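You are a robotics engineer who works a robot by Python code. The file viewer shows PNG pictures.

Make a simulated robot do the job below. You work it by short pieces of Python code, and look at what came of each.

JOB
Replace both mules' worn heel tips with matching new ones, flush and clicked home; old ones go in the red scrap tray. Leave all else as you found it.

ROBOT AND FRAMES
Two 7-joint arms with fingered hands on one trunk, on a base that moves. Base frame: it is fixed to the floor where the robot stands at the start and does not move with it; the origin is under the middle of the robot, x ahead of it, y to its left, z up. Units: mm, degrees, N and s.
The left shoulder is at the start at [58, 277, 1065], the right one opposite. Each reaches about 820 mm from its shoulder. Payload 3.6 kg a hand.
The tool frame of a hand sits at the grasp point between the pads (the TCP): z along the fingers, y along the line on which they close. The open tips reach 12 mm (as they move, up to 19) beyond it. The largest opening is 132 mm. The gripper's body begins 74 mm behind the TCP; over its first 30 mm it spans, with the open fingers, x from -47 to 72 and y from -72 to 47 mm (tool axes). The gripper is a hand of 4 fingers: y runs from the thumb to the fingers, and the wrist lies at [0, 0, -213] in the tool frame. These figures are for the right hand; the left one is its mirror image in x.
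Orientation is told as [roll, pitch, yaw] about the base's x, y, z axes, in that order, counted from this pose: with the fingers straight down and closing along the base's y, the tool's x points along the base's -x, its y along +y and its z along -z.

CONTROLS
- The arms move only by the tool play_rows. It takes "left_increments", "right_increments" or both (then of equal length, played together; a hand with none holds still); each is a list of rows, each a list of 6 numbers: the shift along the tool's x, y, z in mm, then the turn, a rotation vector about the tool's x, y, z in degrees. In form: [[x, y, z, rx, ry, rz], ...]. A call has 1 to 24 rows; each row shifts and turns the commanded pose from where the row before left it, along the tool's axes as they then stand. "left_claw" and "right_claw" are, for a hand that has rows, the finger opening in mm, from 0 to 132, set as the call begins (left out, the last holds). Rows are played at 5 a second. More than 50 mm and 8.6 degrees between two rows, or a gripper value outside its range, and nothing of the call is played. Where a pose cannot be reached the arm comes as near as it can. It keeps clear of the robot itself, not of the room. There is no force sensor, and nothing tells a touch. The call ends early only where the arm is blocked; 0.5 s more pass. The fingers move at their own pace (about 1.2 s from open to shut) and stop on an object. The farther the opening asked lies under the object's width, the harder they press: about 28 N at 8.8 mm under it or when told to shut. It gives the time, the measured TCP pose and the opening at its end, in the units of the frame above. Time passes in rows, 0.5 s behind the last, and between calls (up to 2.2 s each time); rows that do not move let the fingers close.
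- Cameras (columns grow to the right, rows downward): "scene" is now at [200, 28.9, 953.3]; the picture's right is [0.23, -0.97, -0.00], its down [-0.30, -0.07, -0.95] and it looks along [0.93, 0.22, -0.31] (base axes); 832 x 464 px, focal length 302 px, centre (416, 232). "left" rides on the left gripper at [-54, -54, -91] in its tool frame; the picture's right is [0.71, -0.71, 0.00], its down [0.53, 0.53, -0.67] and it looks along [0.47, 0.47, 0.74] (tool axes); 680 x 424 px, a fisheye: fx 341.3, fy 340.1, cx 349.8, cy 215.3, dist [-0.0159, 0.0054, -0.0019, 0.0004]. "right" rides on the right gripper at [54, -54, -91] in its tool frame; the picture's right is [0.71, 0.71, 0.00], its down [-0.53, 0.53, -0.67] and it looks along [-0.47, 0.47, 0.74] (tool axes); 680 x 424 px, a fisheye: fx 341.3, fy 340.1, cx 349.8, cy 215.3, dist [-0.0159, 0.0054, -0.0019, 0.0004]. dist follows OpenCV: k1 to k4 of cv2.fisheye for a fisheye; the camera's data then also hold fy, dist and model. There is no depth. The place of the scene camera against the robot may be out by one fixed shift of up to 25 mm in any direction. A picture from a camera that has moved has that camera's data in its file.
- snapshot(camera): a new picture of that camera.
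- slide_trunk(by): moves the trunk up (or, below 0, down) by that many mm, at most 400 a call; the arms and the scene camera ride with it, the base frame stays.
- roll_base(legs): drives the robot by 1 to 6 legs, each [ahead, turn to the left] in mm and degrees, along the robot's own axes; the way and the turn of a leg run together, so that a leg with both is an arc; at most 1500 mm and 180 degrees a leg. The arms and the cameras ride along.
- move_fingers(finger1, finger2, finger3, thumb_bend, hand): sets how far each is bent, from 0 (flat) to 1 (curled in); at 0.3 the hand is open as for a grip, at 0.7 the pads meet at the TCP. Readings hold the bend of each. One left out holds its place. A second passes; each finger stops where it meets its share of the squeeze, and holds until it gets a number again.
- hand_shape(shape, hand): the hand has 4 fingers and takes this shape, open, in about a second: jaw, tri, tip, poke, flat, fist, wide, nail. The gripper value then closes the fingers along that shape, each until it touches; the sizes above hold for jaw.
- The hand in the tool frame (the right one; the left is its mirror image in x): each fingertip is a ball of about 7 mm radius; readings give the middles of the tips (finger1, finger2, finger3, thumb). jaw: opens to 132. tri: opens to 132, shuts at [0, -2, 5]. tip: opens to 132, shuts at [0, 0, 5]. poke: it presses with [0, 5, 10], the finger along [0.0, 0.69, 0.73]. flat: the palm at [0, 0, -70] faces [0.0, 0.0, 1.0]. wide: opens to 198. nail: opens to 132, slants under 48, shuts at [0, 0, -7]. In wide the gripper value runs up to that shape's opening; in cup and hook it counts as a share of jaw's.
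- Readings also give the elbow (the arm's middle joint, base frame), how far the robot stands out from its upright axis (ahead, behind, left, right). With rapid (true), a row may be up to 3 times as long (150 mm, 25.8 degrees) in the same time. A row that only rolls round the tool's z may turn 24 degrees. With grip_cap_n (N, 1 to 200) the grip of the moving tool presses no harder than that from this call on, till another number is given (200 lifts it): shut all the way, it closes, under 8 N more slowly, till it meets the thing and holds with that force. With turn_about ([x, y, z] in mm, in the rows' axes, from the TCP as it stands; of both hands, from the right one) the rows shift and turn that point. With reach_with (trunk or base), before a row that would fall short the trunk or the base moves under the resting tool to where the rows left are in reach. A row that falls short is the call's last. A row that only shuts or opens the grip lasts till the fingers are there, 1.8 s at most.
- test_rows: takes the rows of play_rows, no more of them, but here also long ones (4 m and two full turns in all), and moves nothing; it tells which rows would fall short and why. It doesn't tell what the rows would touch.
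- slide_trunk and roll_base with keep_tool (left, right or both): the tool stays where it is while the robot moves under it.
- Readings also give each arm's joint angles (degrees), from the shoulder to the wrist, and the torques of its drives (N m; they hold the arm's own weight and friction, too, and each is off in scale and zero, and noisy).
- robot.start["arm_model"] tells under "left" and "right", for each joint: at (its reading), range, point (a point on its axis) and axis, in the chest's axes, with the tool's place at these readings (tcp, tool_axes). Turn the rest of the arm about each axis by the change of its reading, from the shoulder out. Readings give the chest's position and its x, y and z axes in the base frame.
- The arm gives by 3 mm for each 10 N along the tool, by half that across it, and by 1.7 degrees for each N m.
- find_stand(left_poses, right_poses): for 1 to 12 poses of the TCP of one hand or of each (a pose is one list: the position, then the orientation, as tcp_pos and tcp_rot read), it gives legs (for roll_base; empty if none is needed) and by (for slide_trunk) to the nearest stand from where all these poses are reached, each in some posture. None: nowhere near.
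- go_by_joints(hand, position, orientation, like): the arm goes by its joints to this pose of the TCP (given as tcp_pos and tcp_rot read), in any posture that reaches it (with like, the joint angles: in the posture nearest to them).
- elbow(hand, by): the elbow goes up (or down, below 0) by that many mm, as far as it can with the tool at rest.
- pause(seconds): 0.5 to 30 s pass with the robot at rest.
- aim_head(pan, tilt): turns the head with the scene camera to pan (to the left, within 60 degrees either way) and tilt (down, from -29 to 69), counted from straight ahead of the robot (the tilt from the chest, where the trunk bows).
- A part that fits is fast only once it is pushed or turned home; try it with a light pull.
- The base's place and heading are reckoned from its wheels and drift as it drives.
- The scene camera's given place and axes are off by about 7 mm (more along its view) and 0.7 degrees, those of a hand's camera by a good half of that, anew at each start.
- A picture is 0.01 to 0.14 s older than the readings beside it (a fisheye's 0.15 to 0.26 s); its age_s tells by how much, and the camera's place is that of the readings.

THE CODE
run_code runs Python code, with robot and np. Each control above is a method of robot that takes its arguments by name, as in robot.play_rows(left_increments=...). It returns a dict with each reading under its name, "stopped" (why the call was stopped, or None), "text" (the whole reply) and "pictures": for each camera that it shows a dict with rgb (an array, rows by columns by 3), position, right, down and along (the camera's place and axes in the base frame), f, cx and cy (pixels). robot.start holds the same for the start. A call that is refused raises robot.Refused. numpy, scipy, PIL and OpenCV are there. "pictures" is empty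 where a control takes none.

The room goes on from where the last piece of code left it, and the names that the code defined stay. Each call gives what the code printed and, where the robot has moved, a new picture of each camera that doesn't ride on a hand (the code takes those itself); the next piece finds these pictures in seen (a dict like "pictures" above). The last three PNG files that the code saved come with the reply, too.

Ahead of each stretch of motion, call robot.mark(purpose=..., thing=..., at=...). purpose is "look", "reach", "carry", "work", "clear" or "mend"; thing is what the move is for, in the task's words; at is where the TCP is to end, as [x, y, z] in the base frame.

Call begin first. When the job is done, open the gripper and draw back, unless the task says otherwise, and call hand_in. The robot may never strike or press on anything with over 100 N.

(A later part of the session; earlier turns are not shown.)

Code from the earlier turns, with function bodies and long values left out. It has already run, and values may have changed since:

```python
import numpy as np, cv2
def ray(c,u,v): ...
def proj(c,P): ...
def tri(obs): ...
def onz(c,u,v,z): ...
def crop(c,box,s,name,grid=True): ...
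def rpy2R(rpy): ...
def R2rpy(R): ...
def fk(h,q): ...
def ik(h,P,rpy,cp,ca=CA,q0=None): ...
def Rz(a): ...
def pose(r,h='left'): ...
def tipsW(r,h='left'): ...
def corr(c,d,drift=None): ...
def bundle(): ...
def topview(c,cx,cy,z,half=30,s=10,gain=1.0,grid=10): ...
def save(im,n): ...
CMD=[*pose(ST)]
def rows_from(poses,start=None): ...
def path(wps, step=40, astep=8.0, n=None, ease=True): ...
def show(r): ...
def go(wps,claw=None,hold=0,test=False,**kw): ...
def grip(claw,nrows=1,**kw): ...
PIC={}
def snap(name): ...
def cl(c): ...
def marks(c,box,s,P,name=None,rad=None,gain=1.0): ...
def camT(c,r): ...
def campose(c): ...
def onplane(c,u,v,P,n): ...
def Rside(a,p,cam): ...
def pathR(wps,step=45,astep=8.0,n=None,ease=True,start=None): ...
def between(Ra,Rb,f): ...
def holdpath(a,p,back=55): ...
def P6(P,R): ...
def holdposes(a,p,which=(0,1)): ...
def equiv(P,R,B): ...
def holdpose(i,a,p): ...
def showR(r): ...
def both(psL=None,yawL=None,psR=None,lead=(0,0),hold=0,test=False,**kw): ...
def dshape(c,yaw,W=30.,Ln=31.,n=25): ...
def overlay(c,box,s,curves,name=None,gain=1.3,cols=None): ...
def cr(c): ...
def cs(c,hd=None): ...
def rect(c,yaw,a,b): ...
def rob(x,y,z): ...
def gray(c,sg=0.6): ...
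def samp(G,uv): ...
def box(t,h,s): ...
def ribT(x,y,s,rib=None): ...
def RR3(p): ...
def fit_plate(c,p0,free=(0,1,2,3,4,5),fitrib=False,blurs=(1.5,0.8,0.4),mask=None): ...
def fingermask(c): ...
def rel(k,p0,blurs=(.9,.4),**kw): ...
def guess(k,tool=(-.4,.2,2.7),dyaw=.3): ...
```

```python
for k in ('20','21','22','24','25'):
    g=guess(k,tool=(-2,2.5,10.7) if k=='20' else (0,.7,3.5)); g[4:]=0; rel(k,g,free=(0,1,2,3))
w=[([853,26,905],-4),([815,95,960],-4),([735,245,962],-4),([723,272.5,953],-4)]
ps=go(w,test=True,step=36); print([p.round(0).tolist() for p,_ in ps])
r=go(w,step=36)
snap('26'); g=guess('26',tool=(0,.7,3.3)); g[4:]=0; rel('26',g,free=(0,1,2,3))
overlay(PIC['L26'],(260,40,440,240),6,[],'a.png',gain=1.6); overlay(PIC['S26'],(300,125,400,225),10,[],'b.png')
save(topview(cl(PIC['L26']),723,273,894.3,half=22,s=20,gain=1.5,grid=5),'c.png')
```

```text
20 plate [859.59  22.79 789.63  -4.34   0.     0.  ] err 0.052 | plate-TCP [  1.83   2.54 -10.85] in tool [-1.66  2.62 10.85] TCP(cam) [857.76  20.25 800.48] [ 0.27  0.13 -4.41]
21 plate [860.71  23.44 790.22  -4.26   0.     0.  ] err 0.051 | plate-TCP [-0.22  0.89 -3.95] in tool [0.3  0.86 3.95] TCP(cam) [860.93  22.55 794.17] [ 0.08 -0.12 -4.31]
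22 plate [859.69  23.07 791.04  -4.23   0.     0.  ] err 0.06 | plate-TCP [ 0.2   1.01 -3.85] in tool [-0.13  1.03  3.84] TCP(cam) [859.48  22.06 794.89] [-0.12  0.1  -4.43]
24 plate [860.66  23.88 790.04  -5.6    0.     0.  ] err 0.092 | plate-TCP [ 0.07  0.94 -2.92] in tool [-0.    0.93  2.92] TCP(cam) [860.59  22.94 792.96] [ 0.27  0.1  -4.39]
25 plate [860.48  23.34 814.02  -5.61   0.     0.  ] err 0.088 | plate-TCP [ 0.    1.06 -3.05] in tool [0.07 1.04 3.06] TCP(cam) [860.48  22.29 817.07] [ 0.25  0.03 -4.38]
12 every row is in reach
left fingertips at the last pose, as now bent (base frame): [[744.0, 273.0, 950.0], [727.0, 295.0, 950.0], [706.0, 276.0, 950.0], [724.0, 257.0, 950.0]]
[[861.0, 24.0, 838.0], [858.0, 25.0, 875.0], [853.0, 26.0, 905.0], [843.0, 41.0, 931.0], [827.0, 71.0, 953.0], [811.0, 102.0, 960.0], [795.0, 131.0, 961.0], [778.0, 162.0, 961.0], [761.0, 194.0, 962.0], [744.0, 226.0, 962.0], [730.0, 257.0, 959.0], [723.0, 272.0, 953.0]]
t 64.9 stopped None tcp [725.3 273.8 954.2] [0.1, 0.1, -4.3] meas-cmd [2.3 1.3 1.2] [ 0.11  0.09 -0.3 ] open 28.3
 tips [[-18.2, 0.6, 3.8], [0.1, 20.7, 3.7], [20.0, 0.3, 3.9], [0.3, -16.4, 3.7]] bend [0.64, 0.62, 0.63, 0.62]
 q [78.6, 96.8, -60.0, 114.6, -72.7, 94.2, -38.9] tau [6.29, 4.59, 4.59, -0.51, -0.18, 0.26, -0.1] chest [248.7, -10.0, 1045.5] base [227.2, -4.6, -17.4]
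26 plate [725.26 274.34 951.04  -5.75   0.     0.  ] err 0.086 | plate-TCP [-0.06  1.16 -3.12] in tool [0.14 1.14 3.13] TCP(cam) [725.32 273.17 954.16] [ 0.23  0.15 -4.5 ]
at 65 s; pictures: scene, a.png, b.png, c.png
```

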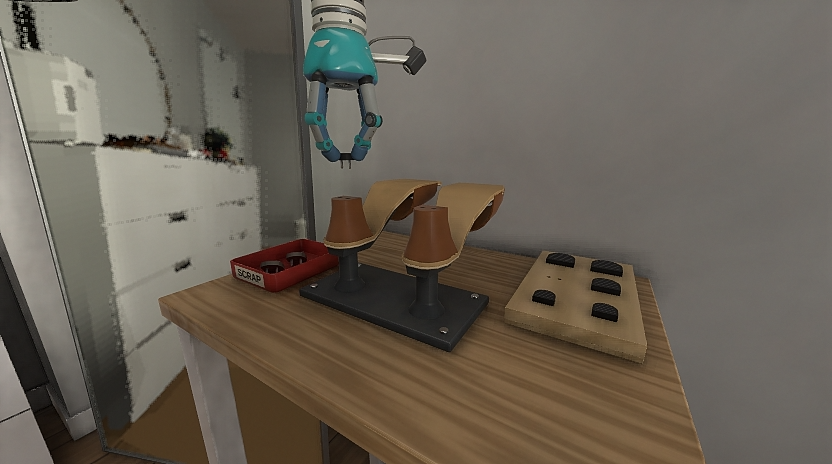

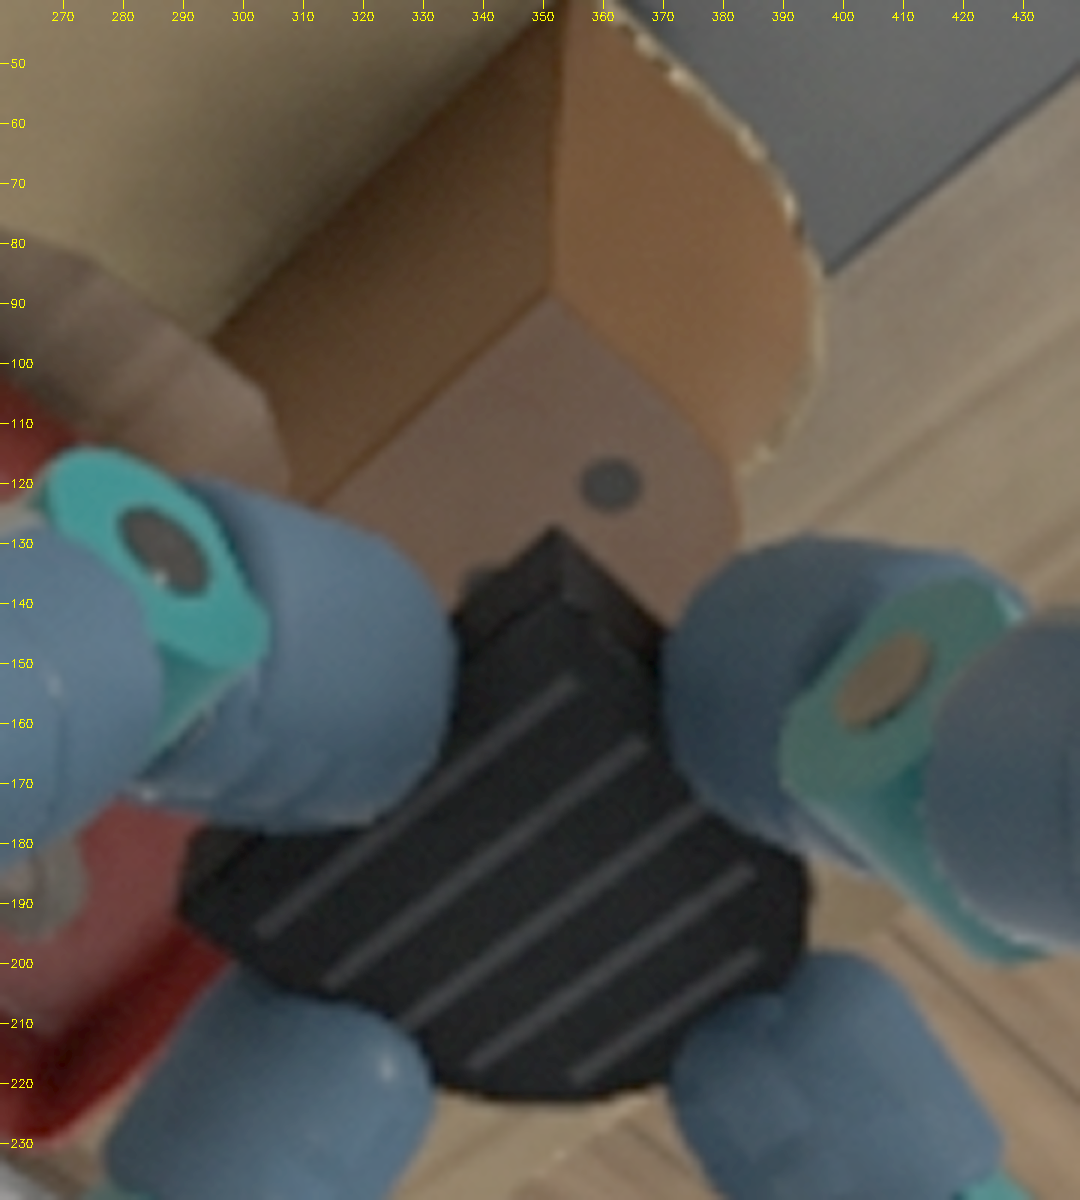

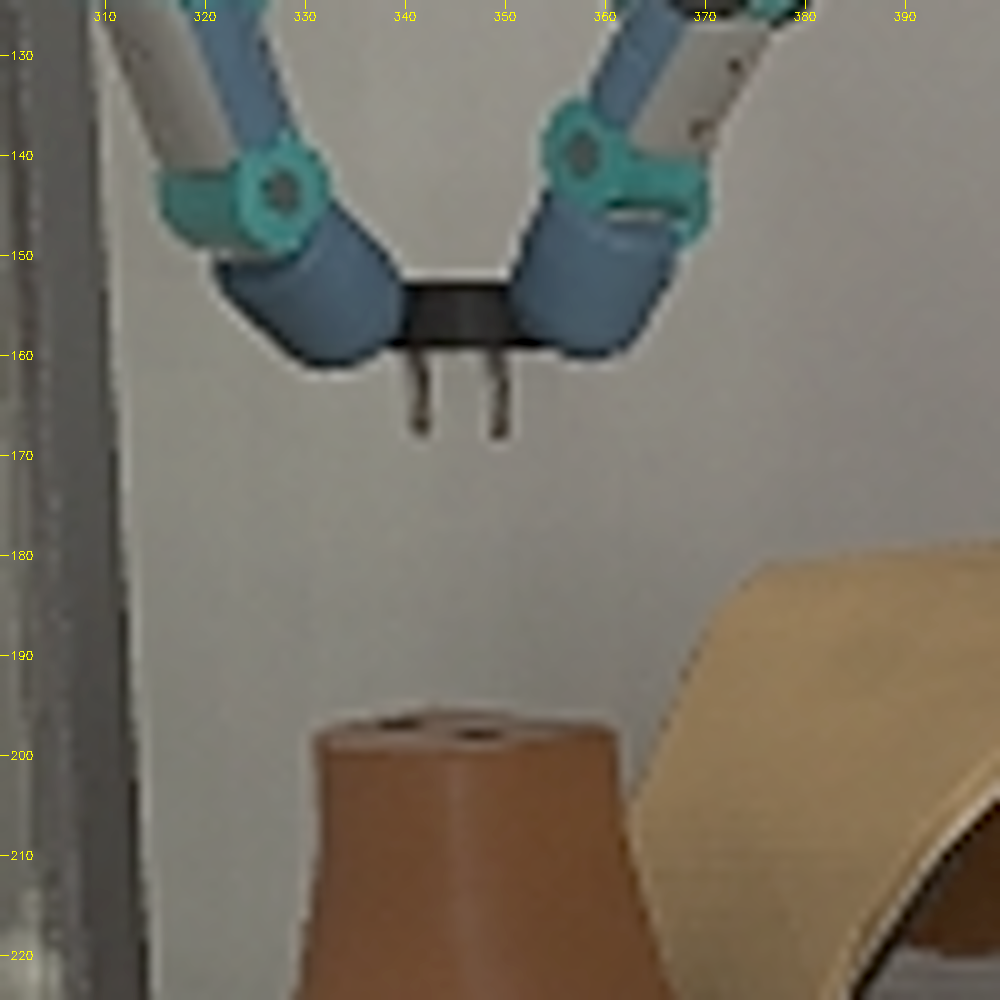

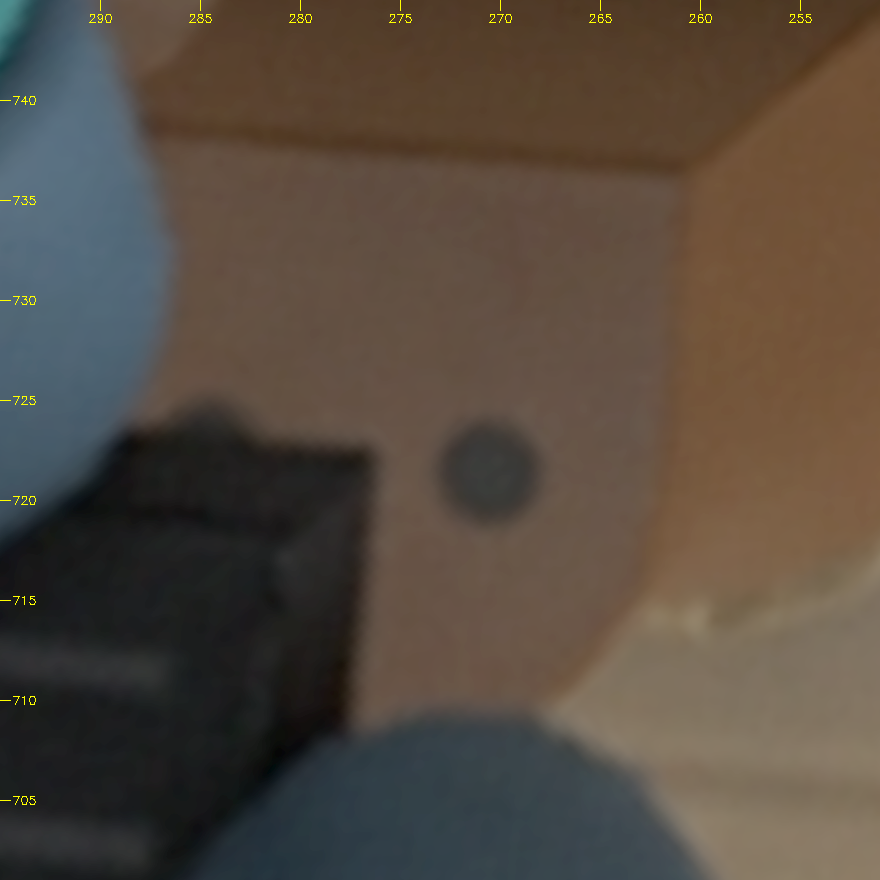

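```python
def pins(p,depth=(7.3,18.5)):
    R=RR3(p); return [np.array([p[:3]+R@[0,s*7,-d] for d in depth]) for s in (1,-1)]
def circ(c,r=2.5):
    th=np.linspace(0,2*np.pi,24); return np.array(c)+np.c_[r*np.cos(th),r*np.sin(th),0*th]
def holes(h,yaw): return [circ(np.array(h)+Rz(yaw)@[0,s*7,0]) for s in (1,-1)]
g=guess('26',tool=(0,.7,3.3)); g[4:]=0; p26=rel('26',g,free=(0,1,2,3)); rel('26',guess('26',tool=(-.6,.4,1.8)))
H=np.array([721.9,277.5,894.3])
overlay(cs(PIC['S26']),(320,145,375,210),18,pins(p26)+holes(H,-4.2)+[dshape(H,-4.2,31.5,31.2)],'a.png',cols=[(255,0,255)]*2+[(0,255,255)]*3)
overlay(cl(PIC['L26']),(280,70,410,230),7,[dshape(p26[:3],p26[3],31,30.6),dshape(p26[:3]-[0,0,7.3],p26[3],31,30.6)]+holes(H,-4.2)+[dshape(H,-4.2,31.5,31.2)],'b.png',gain=2,cols=[(255,0,255)]*2+[(0,255,255)]*3)
g=guess('21',tool=(0,.7,3.9)); g[4:]=0; p21=rel('21',g,free=(0,1,2,3))
overlay(cl(PIC['L21']),(280,110,410,230),7,[dshape(p21[:3],p21[3],31,30.6),dshape(p21[:3]-[0,0,7.3],p21[3],31,30.6)],'c.png',gain=2,cols=[(255,0,255)]*2)
print('block hole',onz(cl(PIC['L25']),365.7,135.3,782.7),p21[:3]+Rz(p21[3])@[0,-7,0])
```

```text
26 plate [725.26 274.34 951.04  -5.75   0.     0.  ] err 0.086 | plate-TCP [-0.06  1.16 -3.12] in tool [0.14 1.14 3.13] TCP(cam) [725.32 273.17 954.16] [ 0.23  0.15 -4.5 ]
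26 plate [725.94 273.59 952.37  -5.22  -1.05  -1.41] err 0.084 | plate-TCP [ 0.62  0.41 -1.79] in tool [-0.59  0.45  1.79] TCP(cam) [725.32 273.17 954.16] [ 0.23  0.15 -4.5 ]
21 plate [860.71  23.44 790.22  -4.26   0.     0.  ] err 0.051 | plate-TCP [-0.22  0.89 -3.95] in tool [0.3  0.86 3.95] TCP(cam) [860.93  22.55 794.17] [ 0.08 -0.12 -4.31]
block hole [859.44  14.73 782.7 ] [860.19  16.45 790.22]
at 65 s; pictures: a.png, b.png, c.png
```

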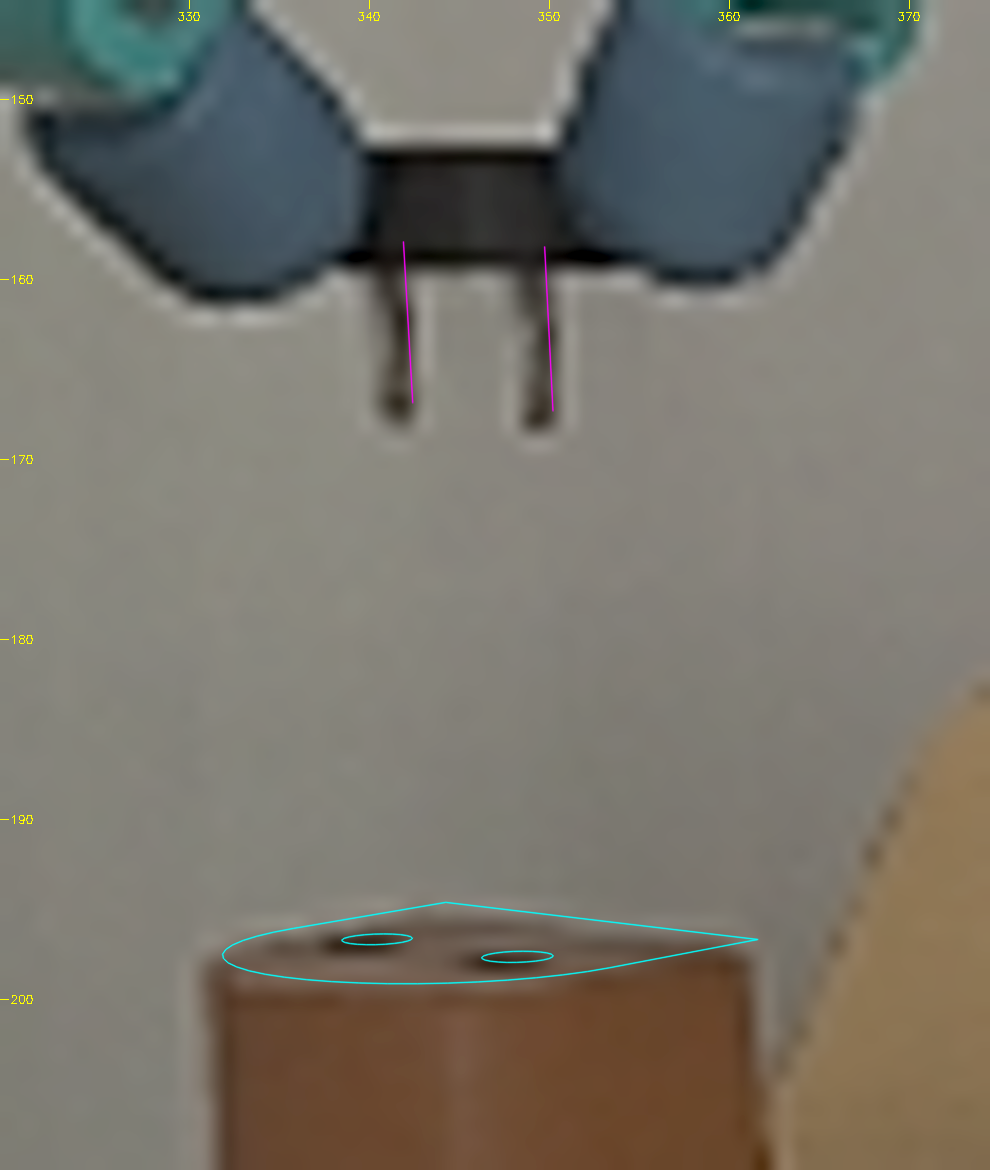

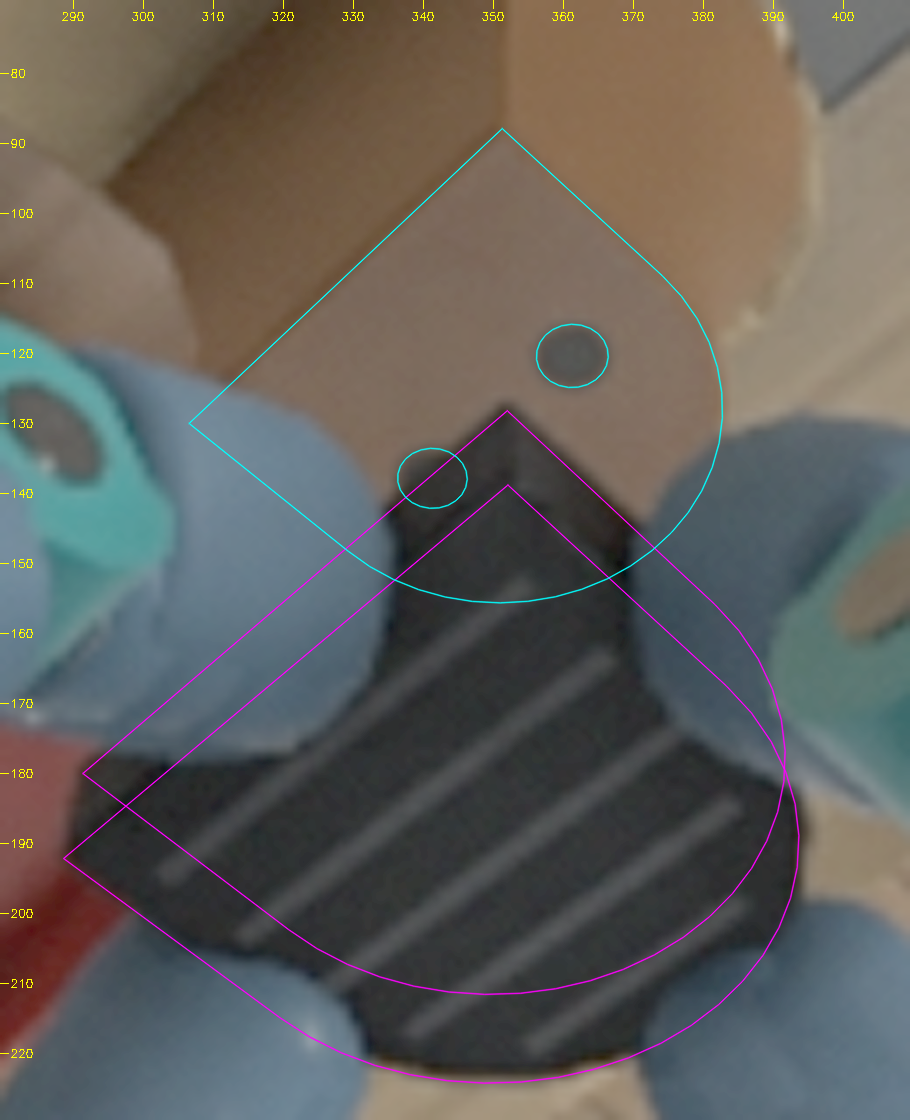

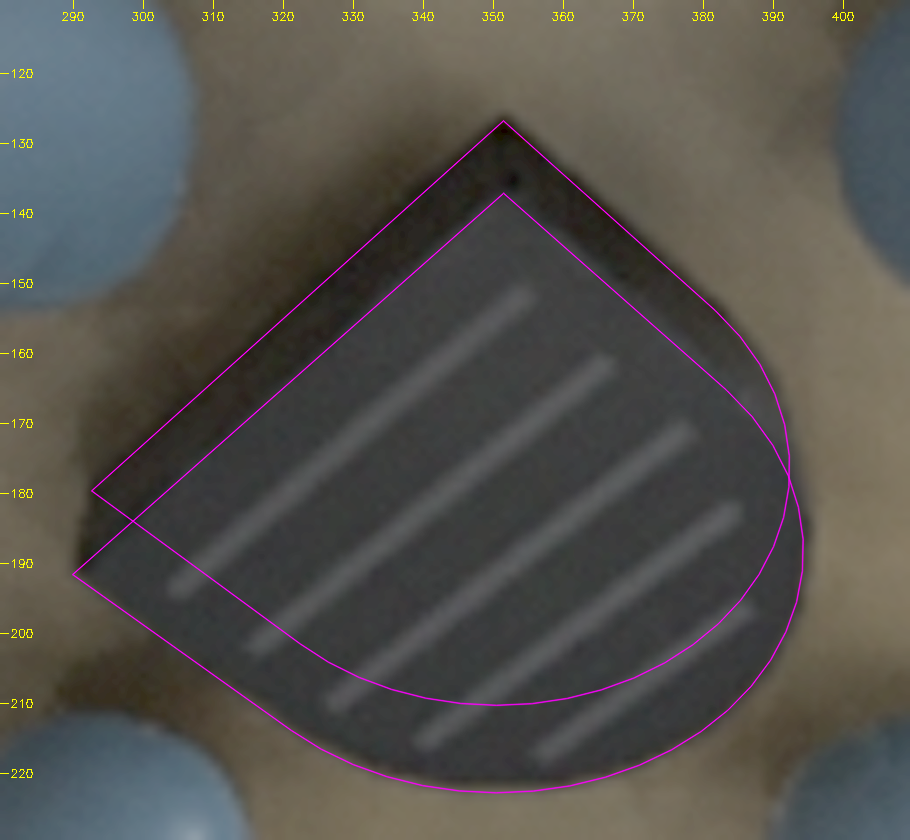

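```python
robot.mark(purpose='carry',thing='new heel tip on to the left mule',at=[722,276.4,905])
c0=CMD[0].copy()
r=go([(c0+[-2.6,2.7,-12],-2.8),(c0+[-2.6,2.7,-32],-2.7)],step=8)
snap('27'); g=guess('27',tool=(0,1,3.1),dyaw=-1.2); g[4:]=0; p27=rel('27',g,free=(0,1,2,3))
def check(k,p,H,yaw,sbox):
    a=overlay(cs(PIC['S'+k]),sbox,18,pins(p,(7.3,19))+holes(H,yaw)+[dshape(H,yaw,31.5,31.2)],'a.png',cols=[(255,0,255)]*2+[(0,255,255)]*3)
    overlay(cl(PIC['L'+k]),(290,40,410,190),8,[dshape(p[:3],p[3],31,30.6),dshape(p[:3]-[0,0,7.3],p[3],31,30.6)]+holes(H,yaw)+[dshape(H,yaw,31.5,31.2)],'b.png',gain=2,cols=[(255,0,255)]*2+[(0,255,255)]*3)
    save(topview(cl(PIC['L'+k]),H[0]+6,H[1]-6,H[2],half=18,s=24,gain=1.8,grid=2),'c.png')
check('27',p27,H,-4.2,(320,168,375,210))
```

```text
t 66.4 stopped None tcp [723.2 276.5 922.2] [0.2, 0.2, -3.6] meas-cmd [2.8 1.3 1.2] [ 0.21  0.19 -0.9 ] open 28.4
 tips [[-18.2, 0.6, 3.8], [0.1, 20.7, 3.7], [20.0, 0.3, 3.9], [0.1, -17.9, 4.0]] bend [0.64, 0.62, 0.63, 0.62]
 q [74.5, 97.6, -61.6, 116.8, -75.4, 89.1, -38.2] tau [5.77, 5.12, 4.45, -0.48, -0.07, 0.19, -0.12] chest [248.7, -10.1, 1045.6] base [227.2, -4.6, -17.4]
27 plate [722.97 277.   918.5   -4.88   0.     0.  ] err 0.083 | plate-TCP [-0.04  1.01 -3.1 ] in tool [0.1  0.99 3.1 ] TCP(cam) [723.01 275.99 921.6 ] [ 0.16  0.16 -3.62]
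at 66 s; pictures: scene, a.png, b.png, c.png
```

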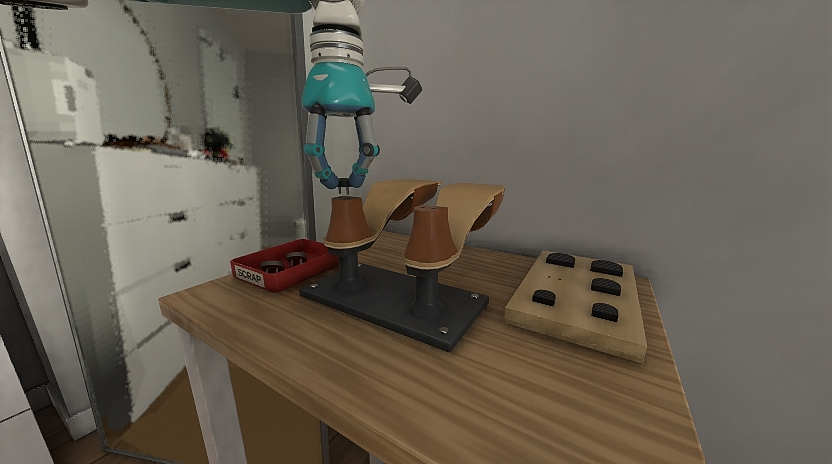

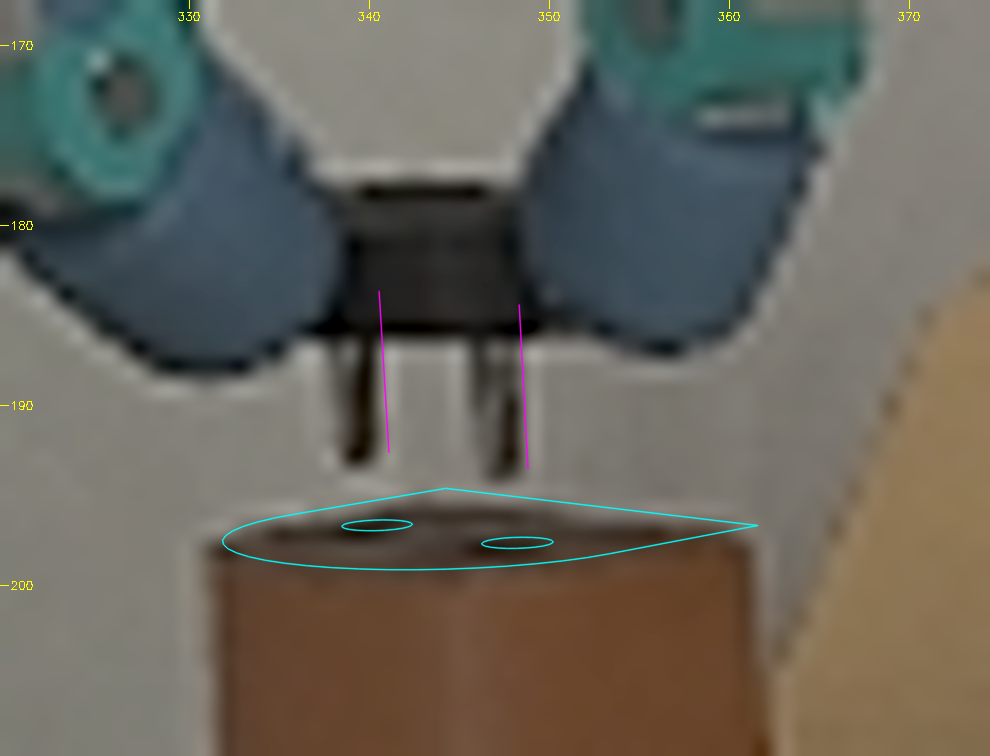

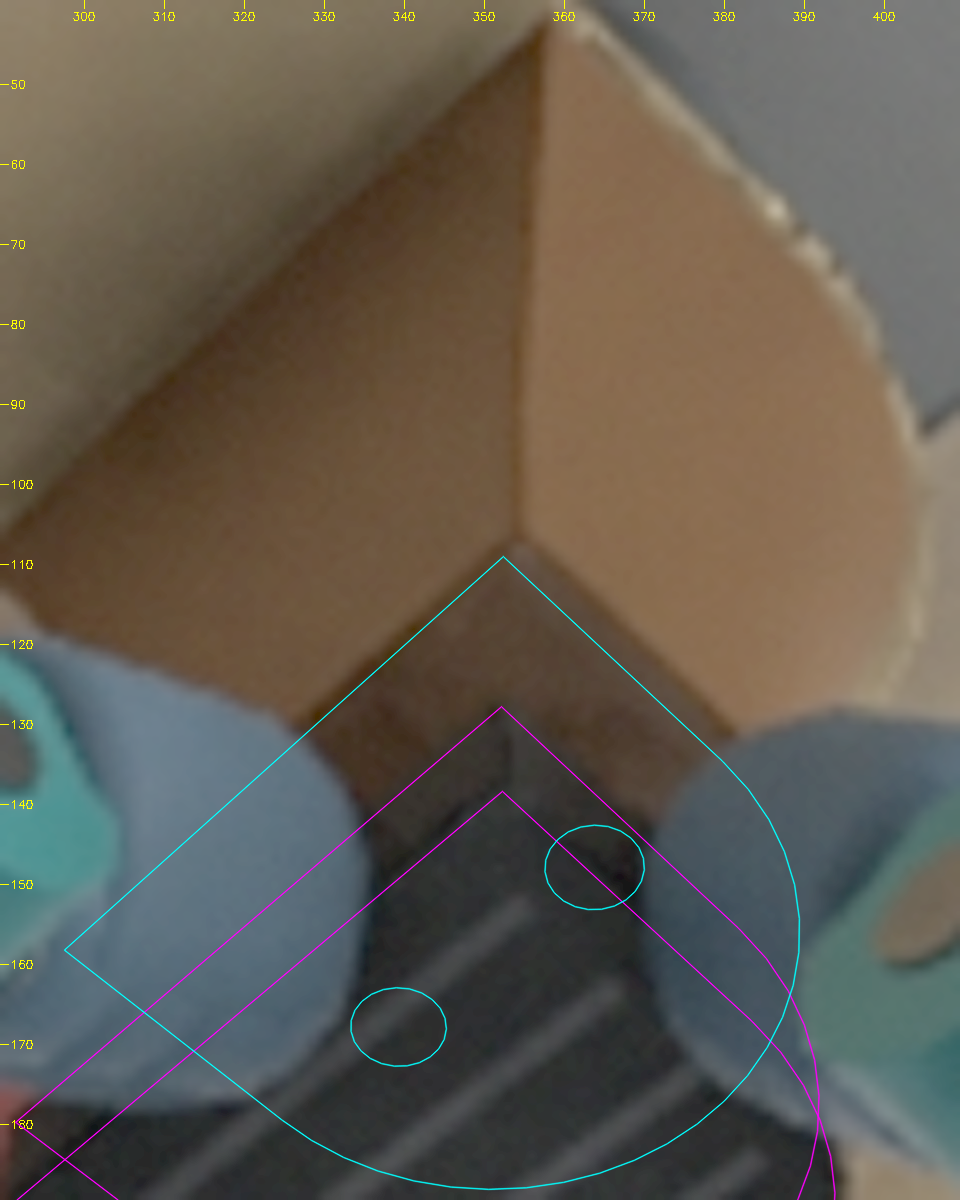

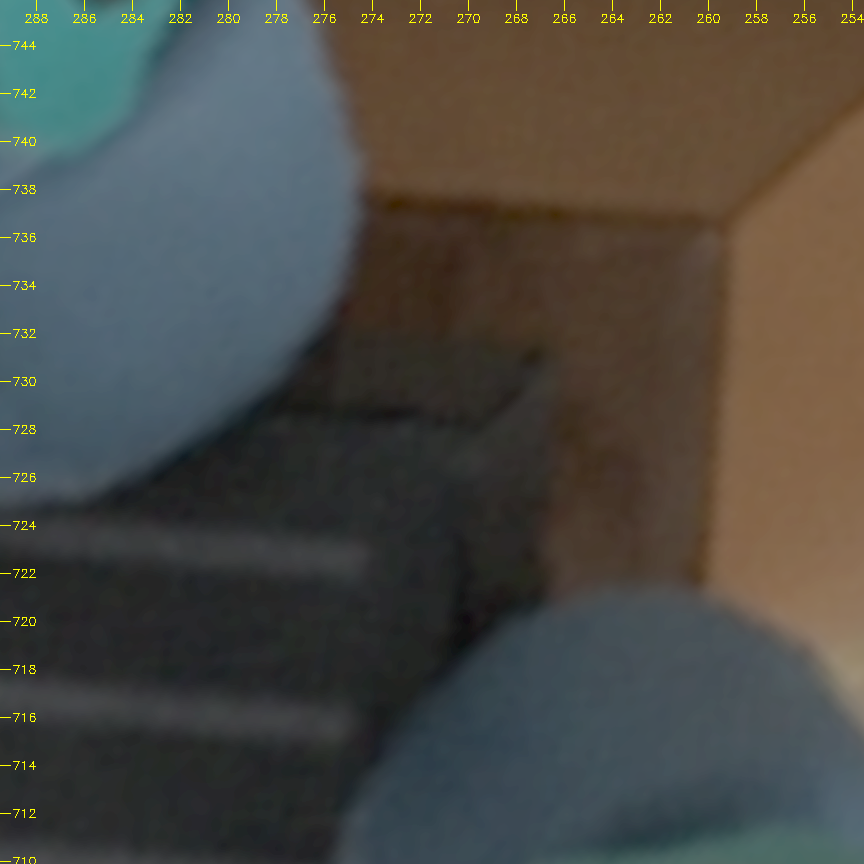

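```python
robot.mark(purpose='work',thing='put the new heel tip\'s pins into the left mule\'s heel',at=[722,275.5,912])
c0=CMD[0].copy()
r=go([(c0+[-1.0,-0.8,-3],-2.3),(c0+[-1.0,-0.8,-9.5],-2.3)],n=4,ease=False)
snap('28'); g=guess('28',tool=(0,1,3.1),dyaw=-1.2); g[4:]=0; p28=rel('28',g,free=(0,1,2,3)); rel('28',guess('28',tool=(-.6,.4,1.8)))
check('28',p28,H,-4.2,(320,168,375,210))
```

```text
t 67.7 stopped None tcp [722.9 276.3 915.2] [-0.2, -0.2, -3.0] meas-cmd [3.5 1.9 3.7] [-0.21 -0.19 -0.7 ] open 28.5
 tips [[-18.2, 0.6, 3.8], [0.1, 20.7, 3.7], [20.0, 0.3, 3.9], [0.1, -17.9, 4.0]] bend [0.64, 0.62, 0.63, 0.62]
 q [73.3, 97.9, -61.9, 117.7, -76.0, 87.2, -37.5] tau [4.63, 4.68, 3.37, 0.2, 0.07, 0.21, -0.13] chest [248.4, -10.2, 1045.6] base [227.2, -4.6, -17.4]
28 plate [721.1  277.52 910.2   -4.24   0.     0.  ] err 0.083 | plate-TCP [-0.31  1.23 -3.16] in tool [0.39 1.22 3.15] TCP(cam) [721.41 276.29 913.36] [-0.17 -0.19 -3.01]
28 plate [721.97 276.57 911.88  -3.85  -0.83  -1.94] err 0.081 | plate-TCP [ 0.56  0.28 -1.48] in tool [-0.54  0.32  1.48] TCP(cam) [721.41 276.29 913.36] [-0.17 -0.19 -3.01]
at 68 s; pictures: scene, a.png, b.png, c.png
```

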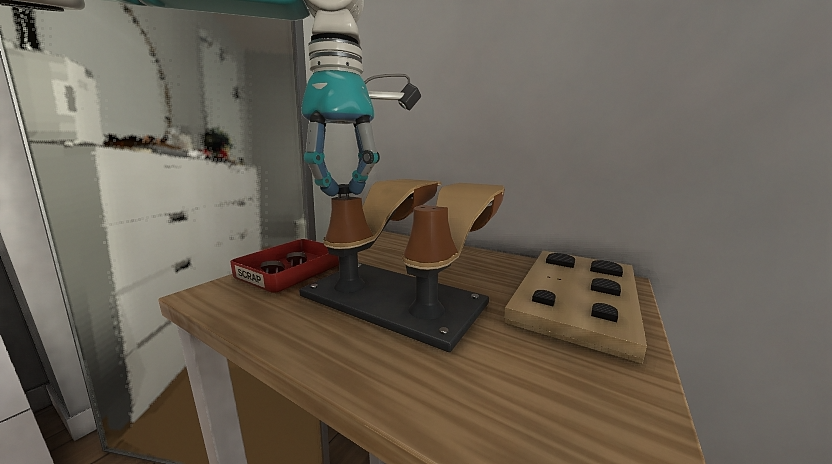

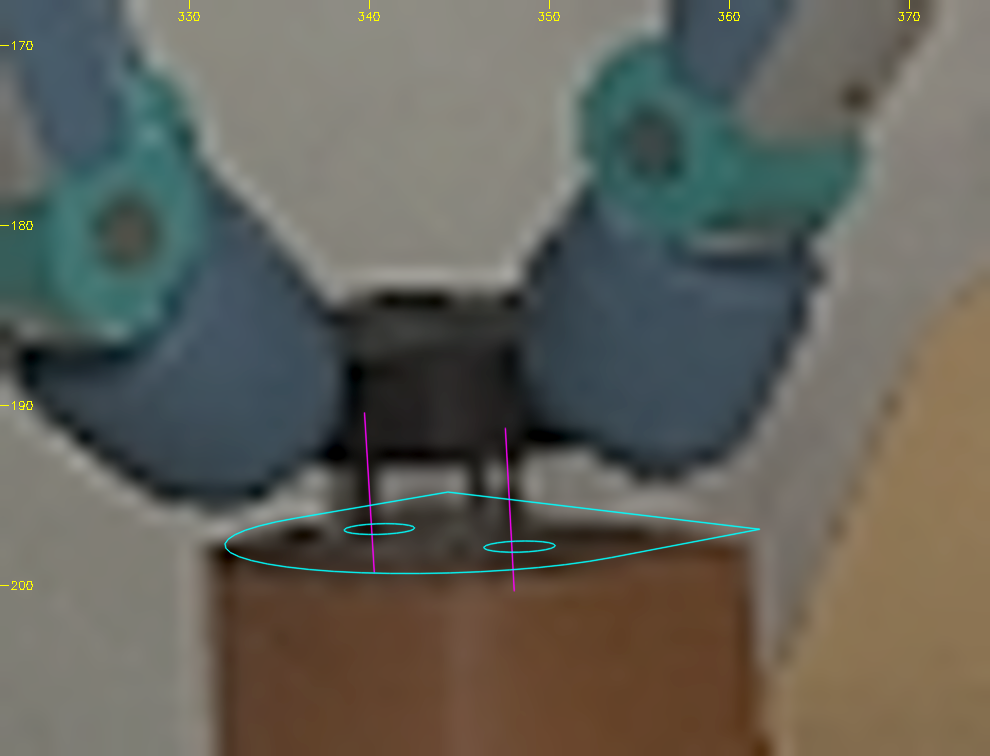

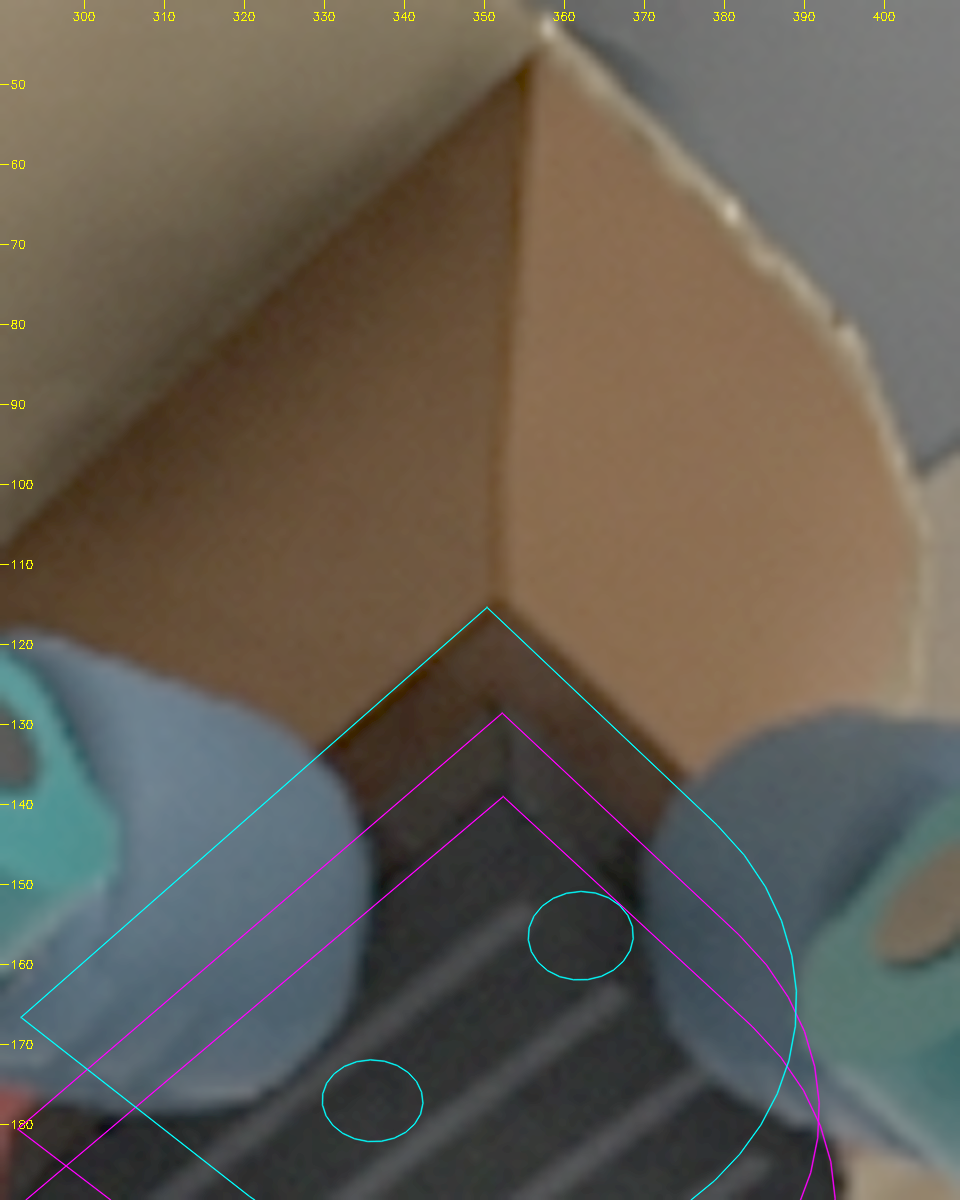

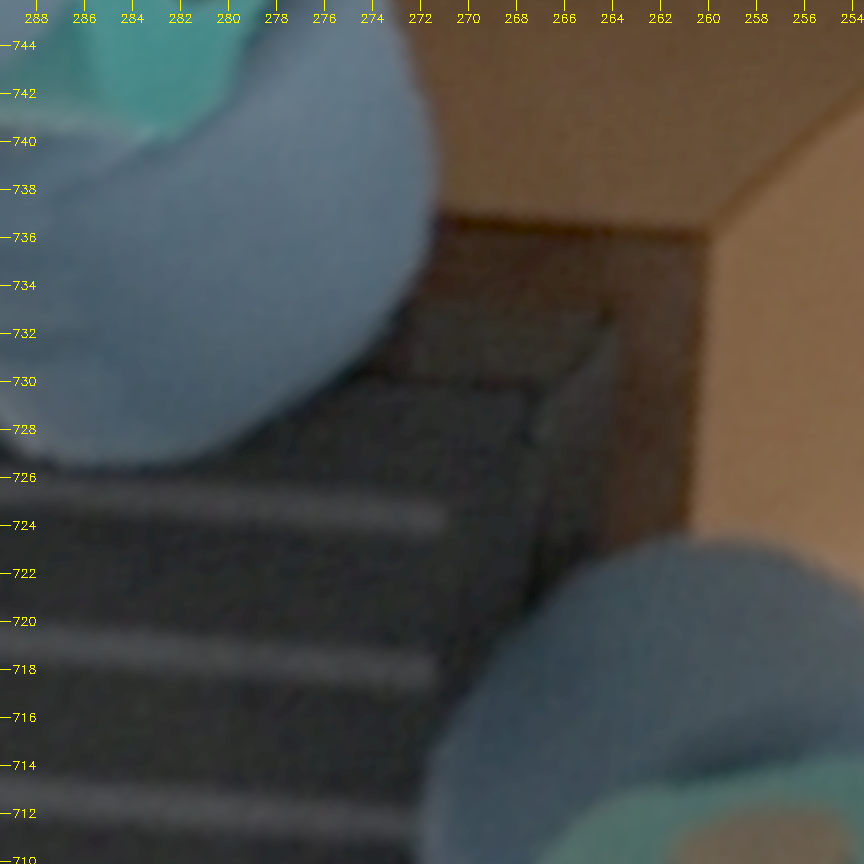

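```python
robot.mark(purpose='work',thing='press the new heel tip home on the left mule',at=[722,276,904.5])
r=go([(CMD[0]+[0,-0.2,-12],-2.3)],n=5,ease=False,hold=1)
snap('29'); g=guess('29',tool=(0.3,1.2,2.8),dyaw=-1.2); g[4:]=0; p29=rel('29',g,free=(0,1,2,3))
overlay(PIC['L29'],(280,70,420,230),7,[],'a.png',gain=2); overlay(PIC['S29'],(315,168,385,260),11,[],'b.png')
```

```text
t 69.4 stopped None tcp [722.1 276.4 907.2] [0.1, -0.3, -2.9] meas-cmd [2.7 2.2 7.7] [ 0.09 -0.3  -0.6 ] open 28.8
 tips [[-18.1, -0.3, 2.9], [0.1, 20.7, 3.7], [20.0, 0.3, 3.9], [0.1, -17.9, 4.0]] bend [0.64, 0.62, 0.63, 0.62]
 q [72.6, 97.6, -62.2, 118.1, -77.0, 86.4, -37.0] tau [2.4, 3.46, 1.39, 1.2, 0.1, -0.03, -0.1] chest [248.1, -10.4, 1045.5] base [227.2, -4.6, -17.4]
29 plate [721.96 276.53 904.31  -3.76   0.     0.  ] err 0.079 | plate-TCP [-0.22  1.26 -2.23] in tool [0.3  1.24 2.23] TCP(cam) [722.18 275.27 906.54] [ 0.1  -0.38 -2.86]
at 69 s; pictures: scene, a.png, b.png
```

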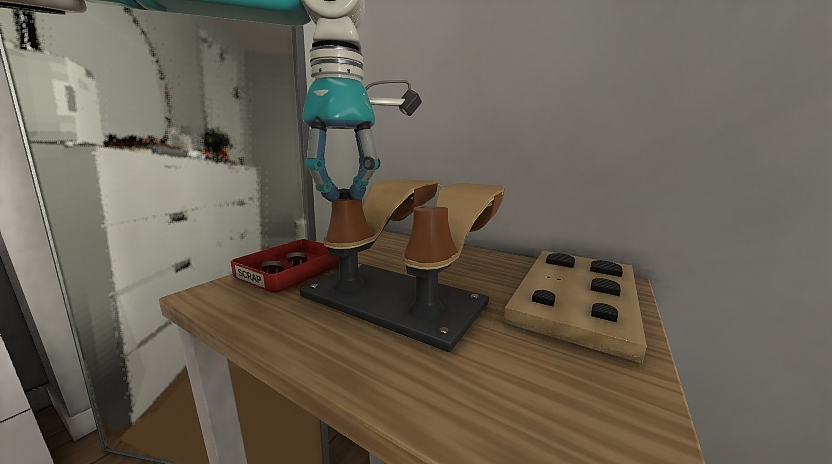

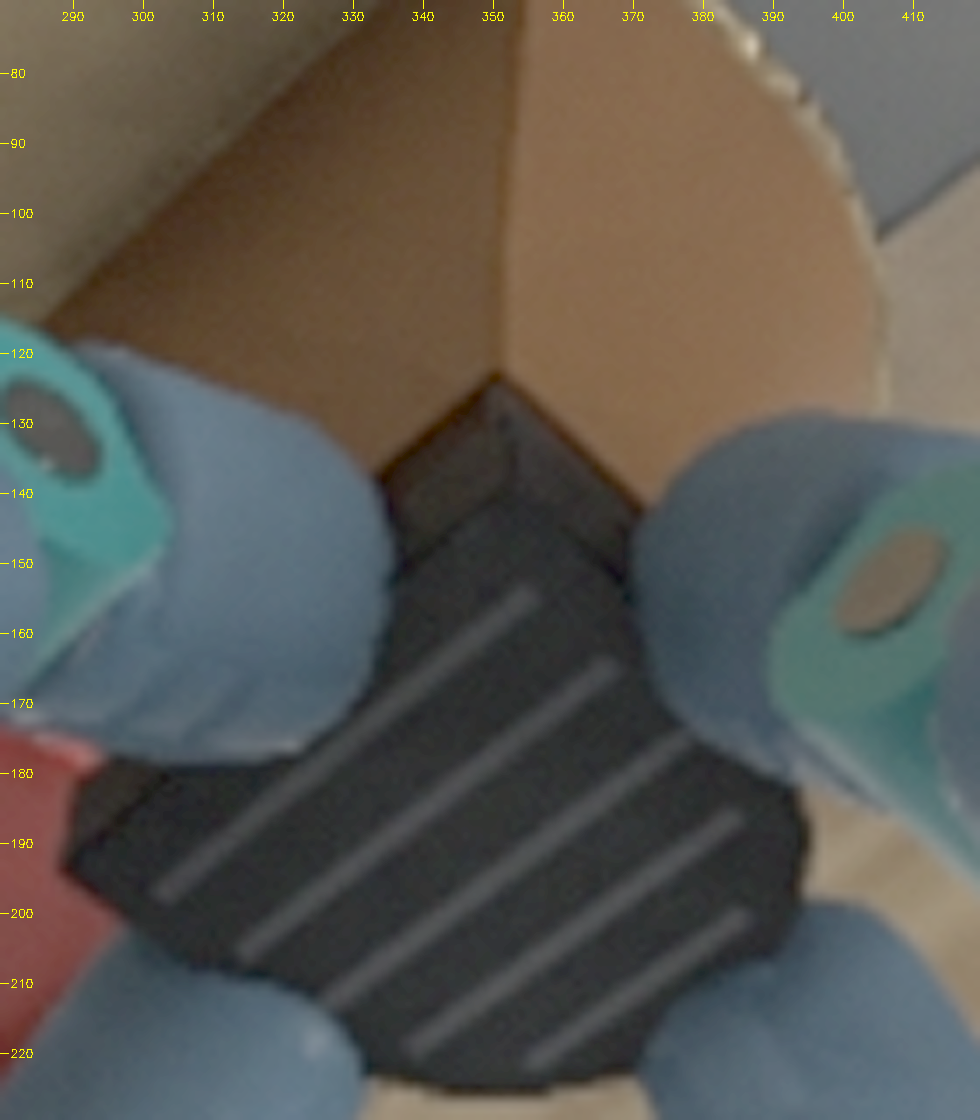

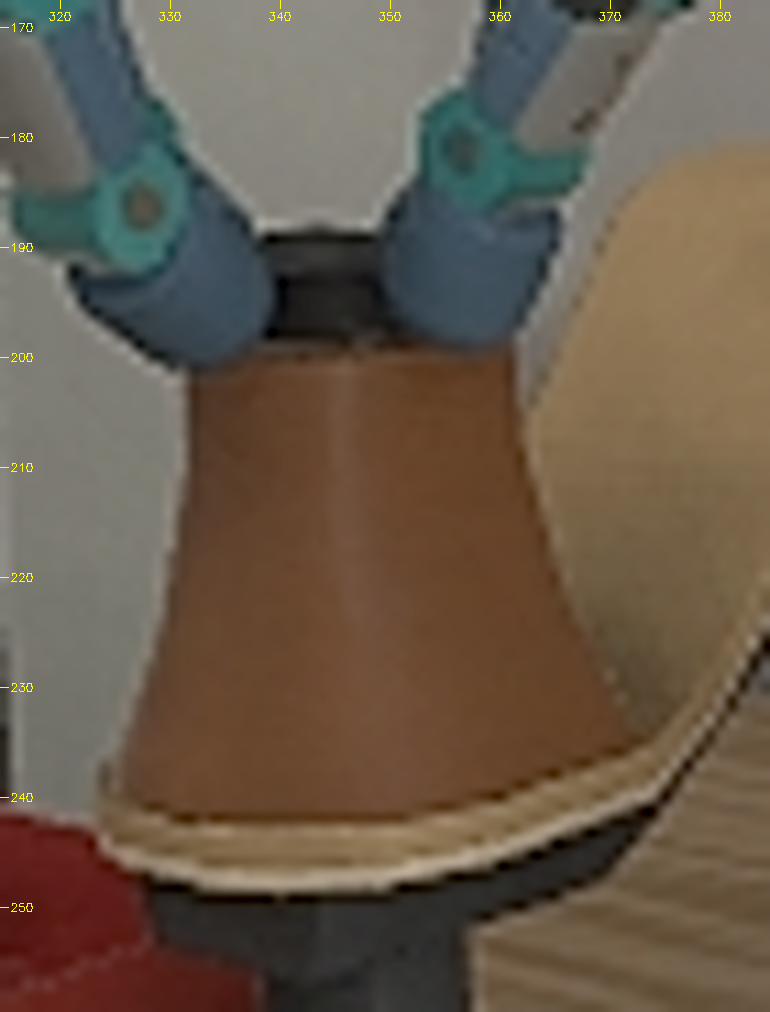

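```python
r=go([(CMD[0]+[0,0,-7],-2.3)],n=4,ease=False,hold=1)
snap('30'); g=guess('30',tool=(0.3,1.2,2.0),dyaw=-1.0); g[4:]=0; p30=rel('30',g,free=(0,1,2,3))
overlay(PIC['L30'],(280,70,420,230),7,[],'a.png',gain=2); overlay(PIC['S30'],(315,168,385,260),11,[],'b.png')
```

```text
t 70.6 stopped None tcp [722.1 275.6 904.2] [0.1, -0.5, -2.9] meas-cmd [ 2.7  1.4 11.7] [ 0.08 -0.5  -0.6 ] open 29.3
 tips [[-18.1, -0.3, 2.9], [0.1, 20.7, 3.7], [19.3, -0.9, 3.6], [-0.7, -17.2, 3.6]] bend [0.64, 0.62, 0.63, 0.62]
 q [72.1, 97.5, -62.3, 118.1, -77.4, 85.9, -37.0] tau [0.84, 2.82, -0.24, 1.58, 0.14, 0.11, -0.04] chest [245.4, -9.9, 1047.1] base [227.2, -4.6, -17.4]
30 plate [721.54 276.15 904.2   -4.04   0.     0.  ] err 0.075 | plate-TCP [ 0.04  1.07 -1.55] in tool [0.03 1.07 1.55] TCP(cam) [721.51 275.08 905.75] [ 0.01 -0.49 -2.82]
at 71 s; pictures: scene, a.png, b.png
```

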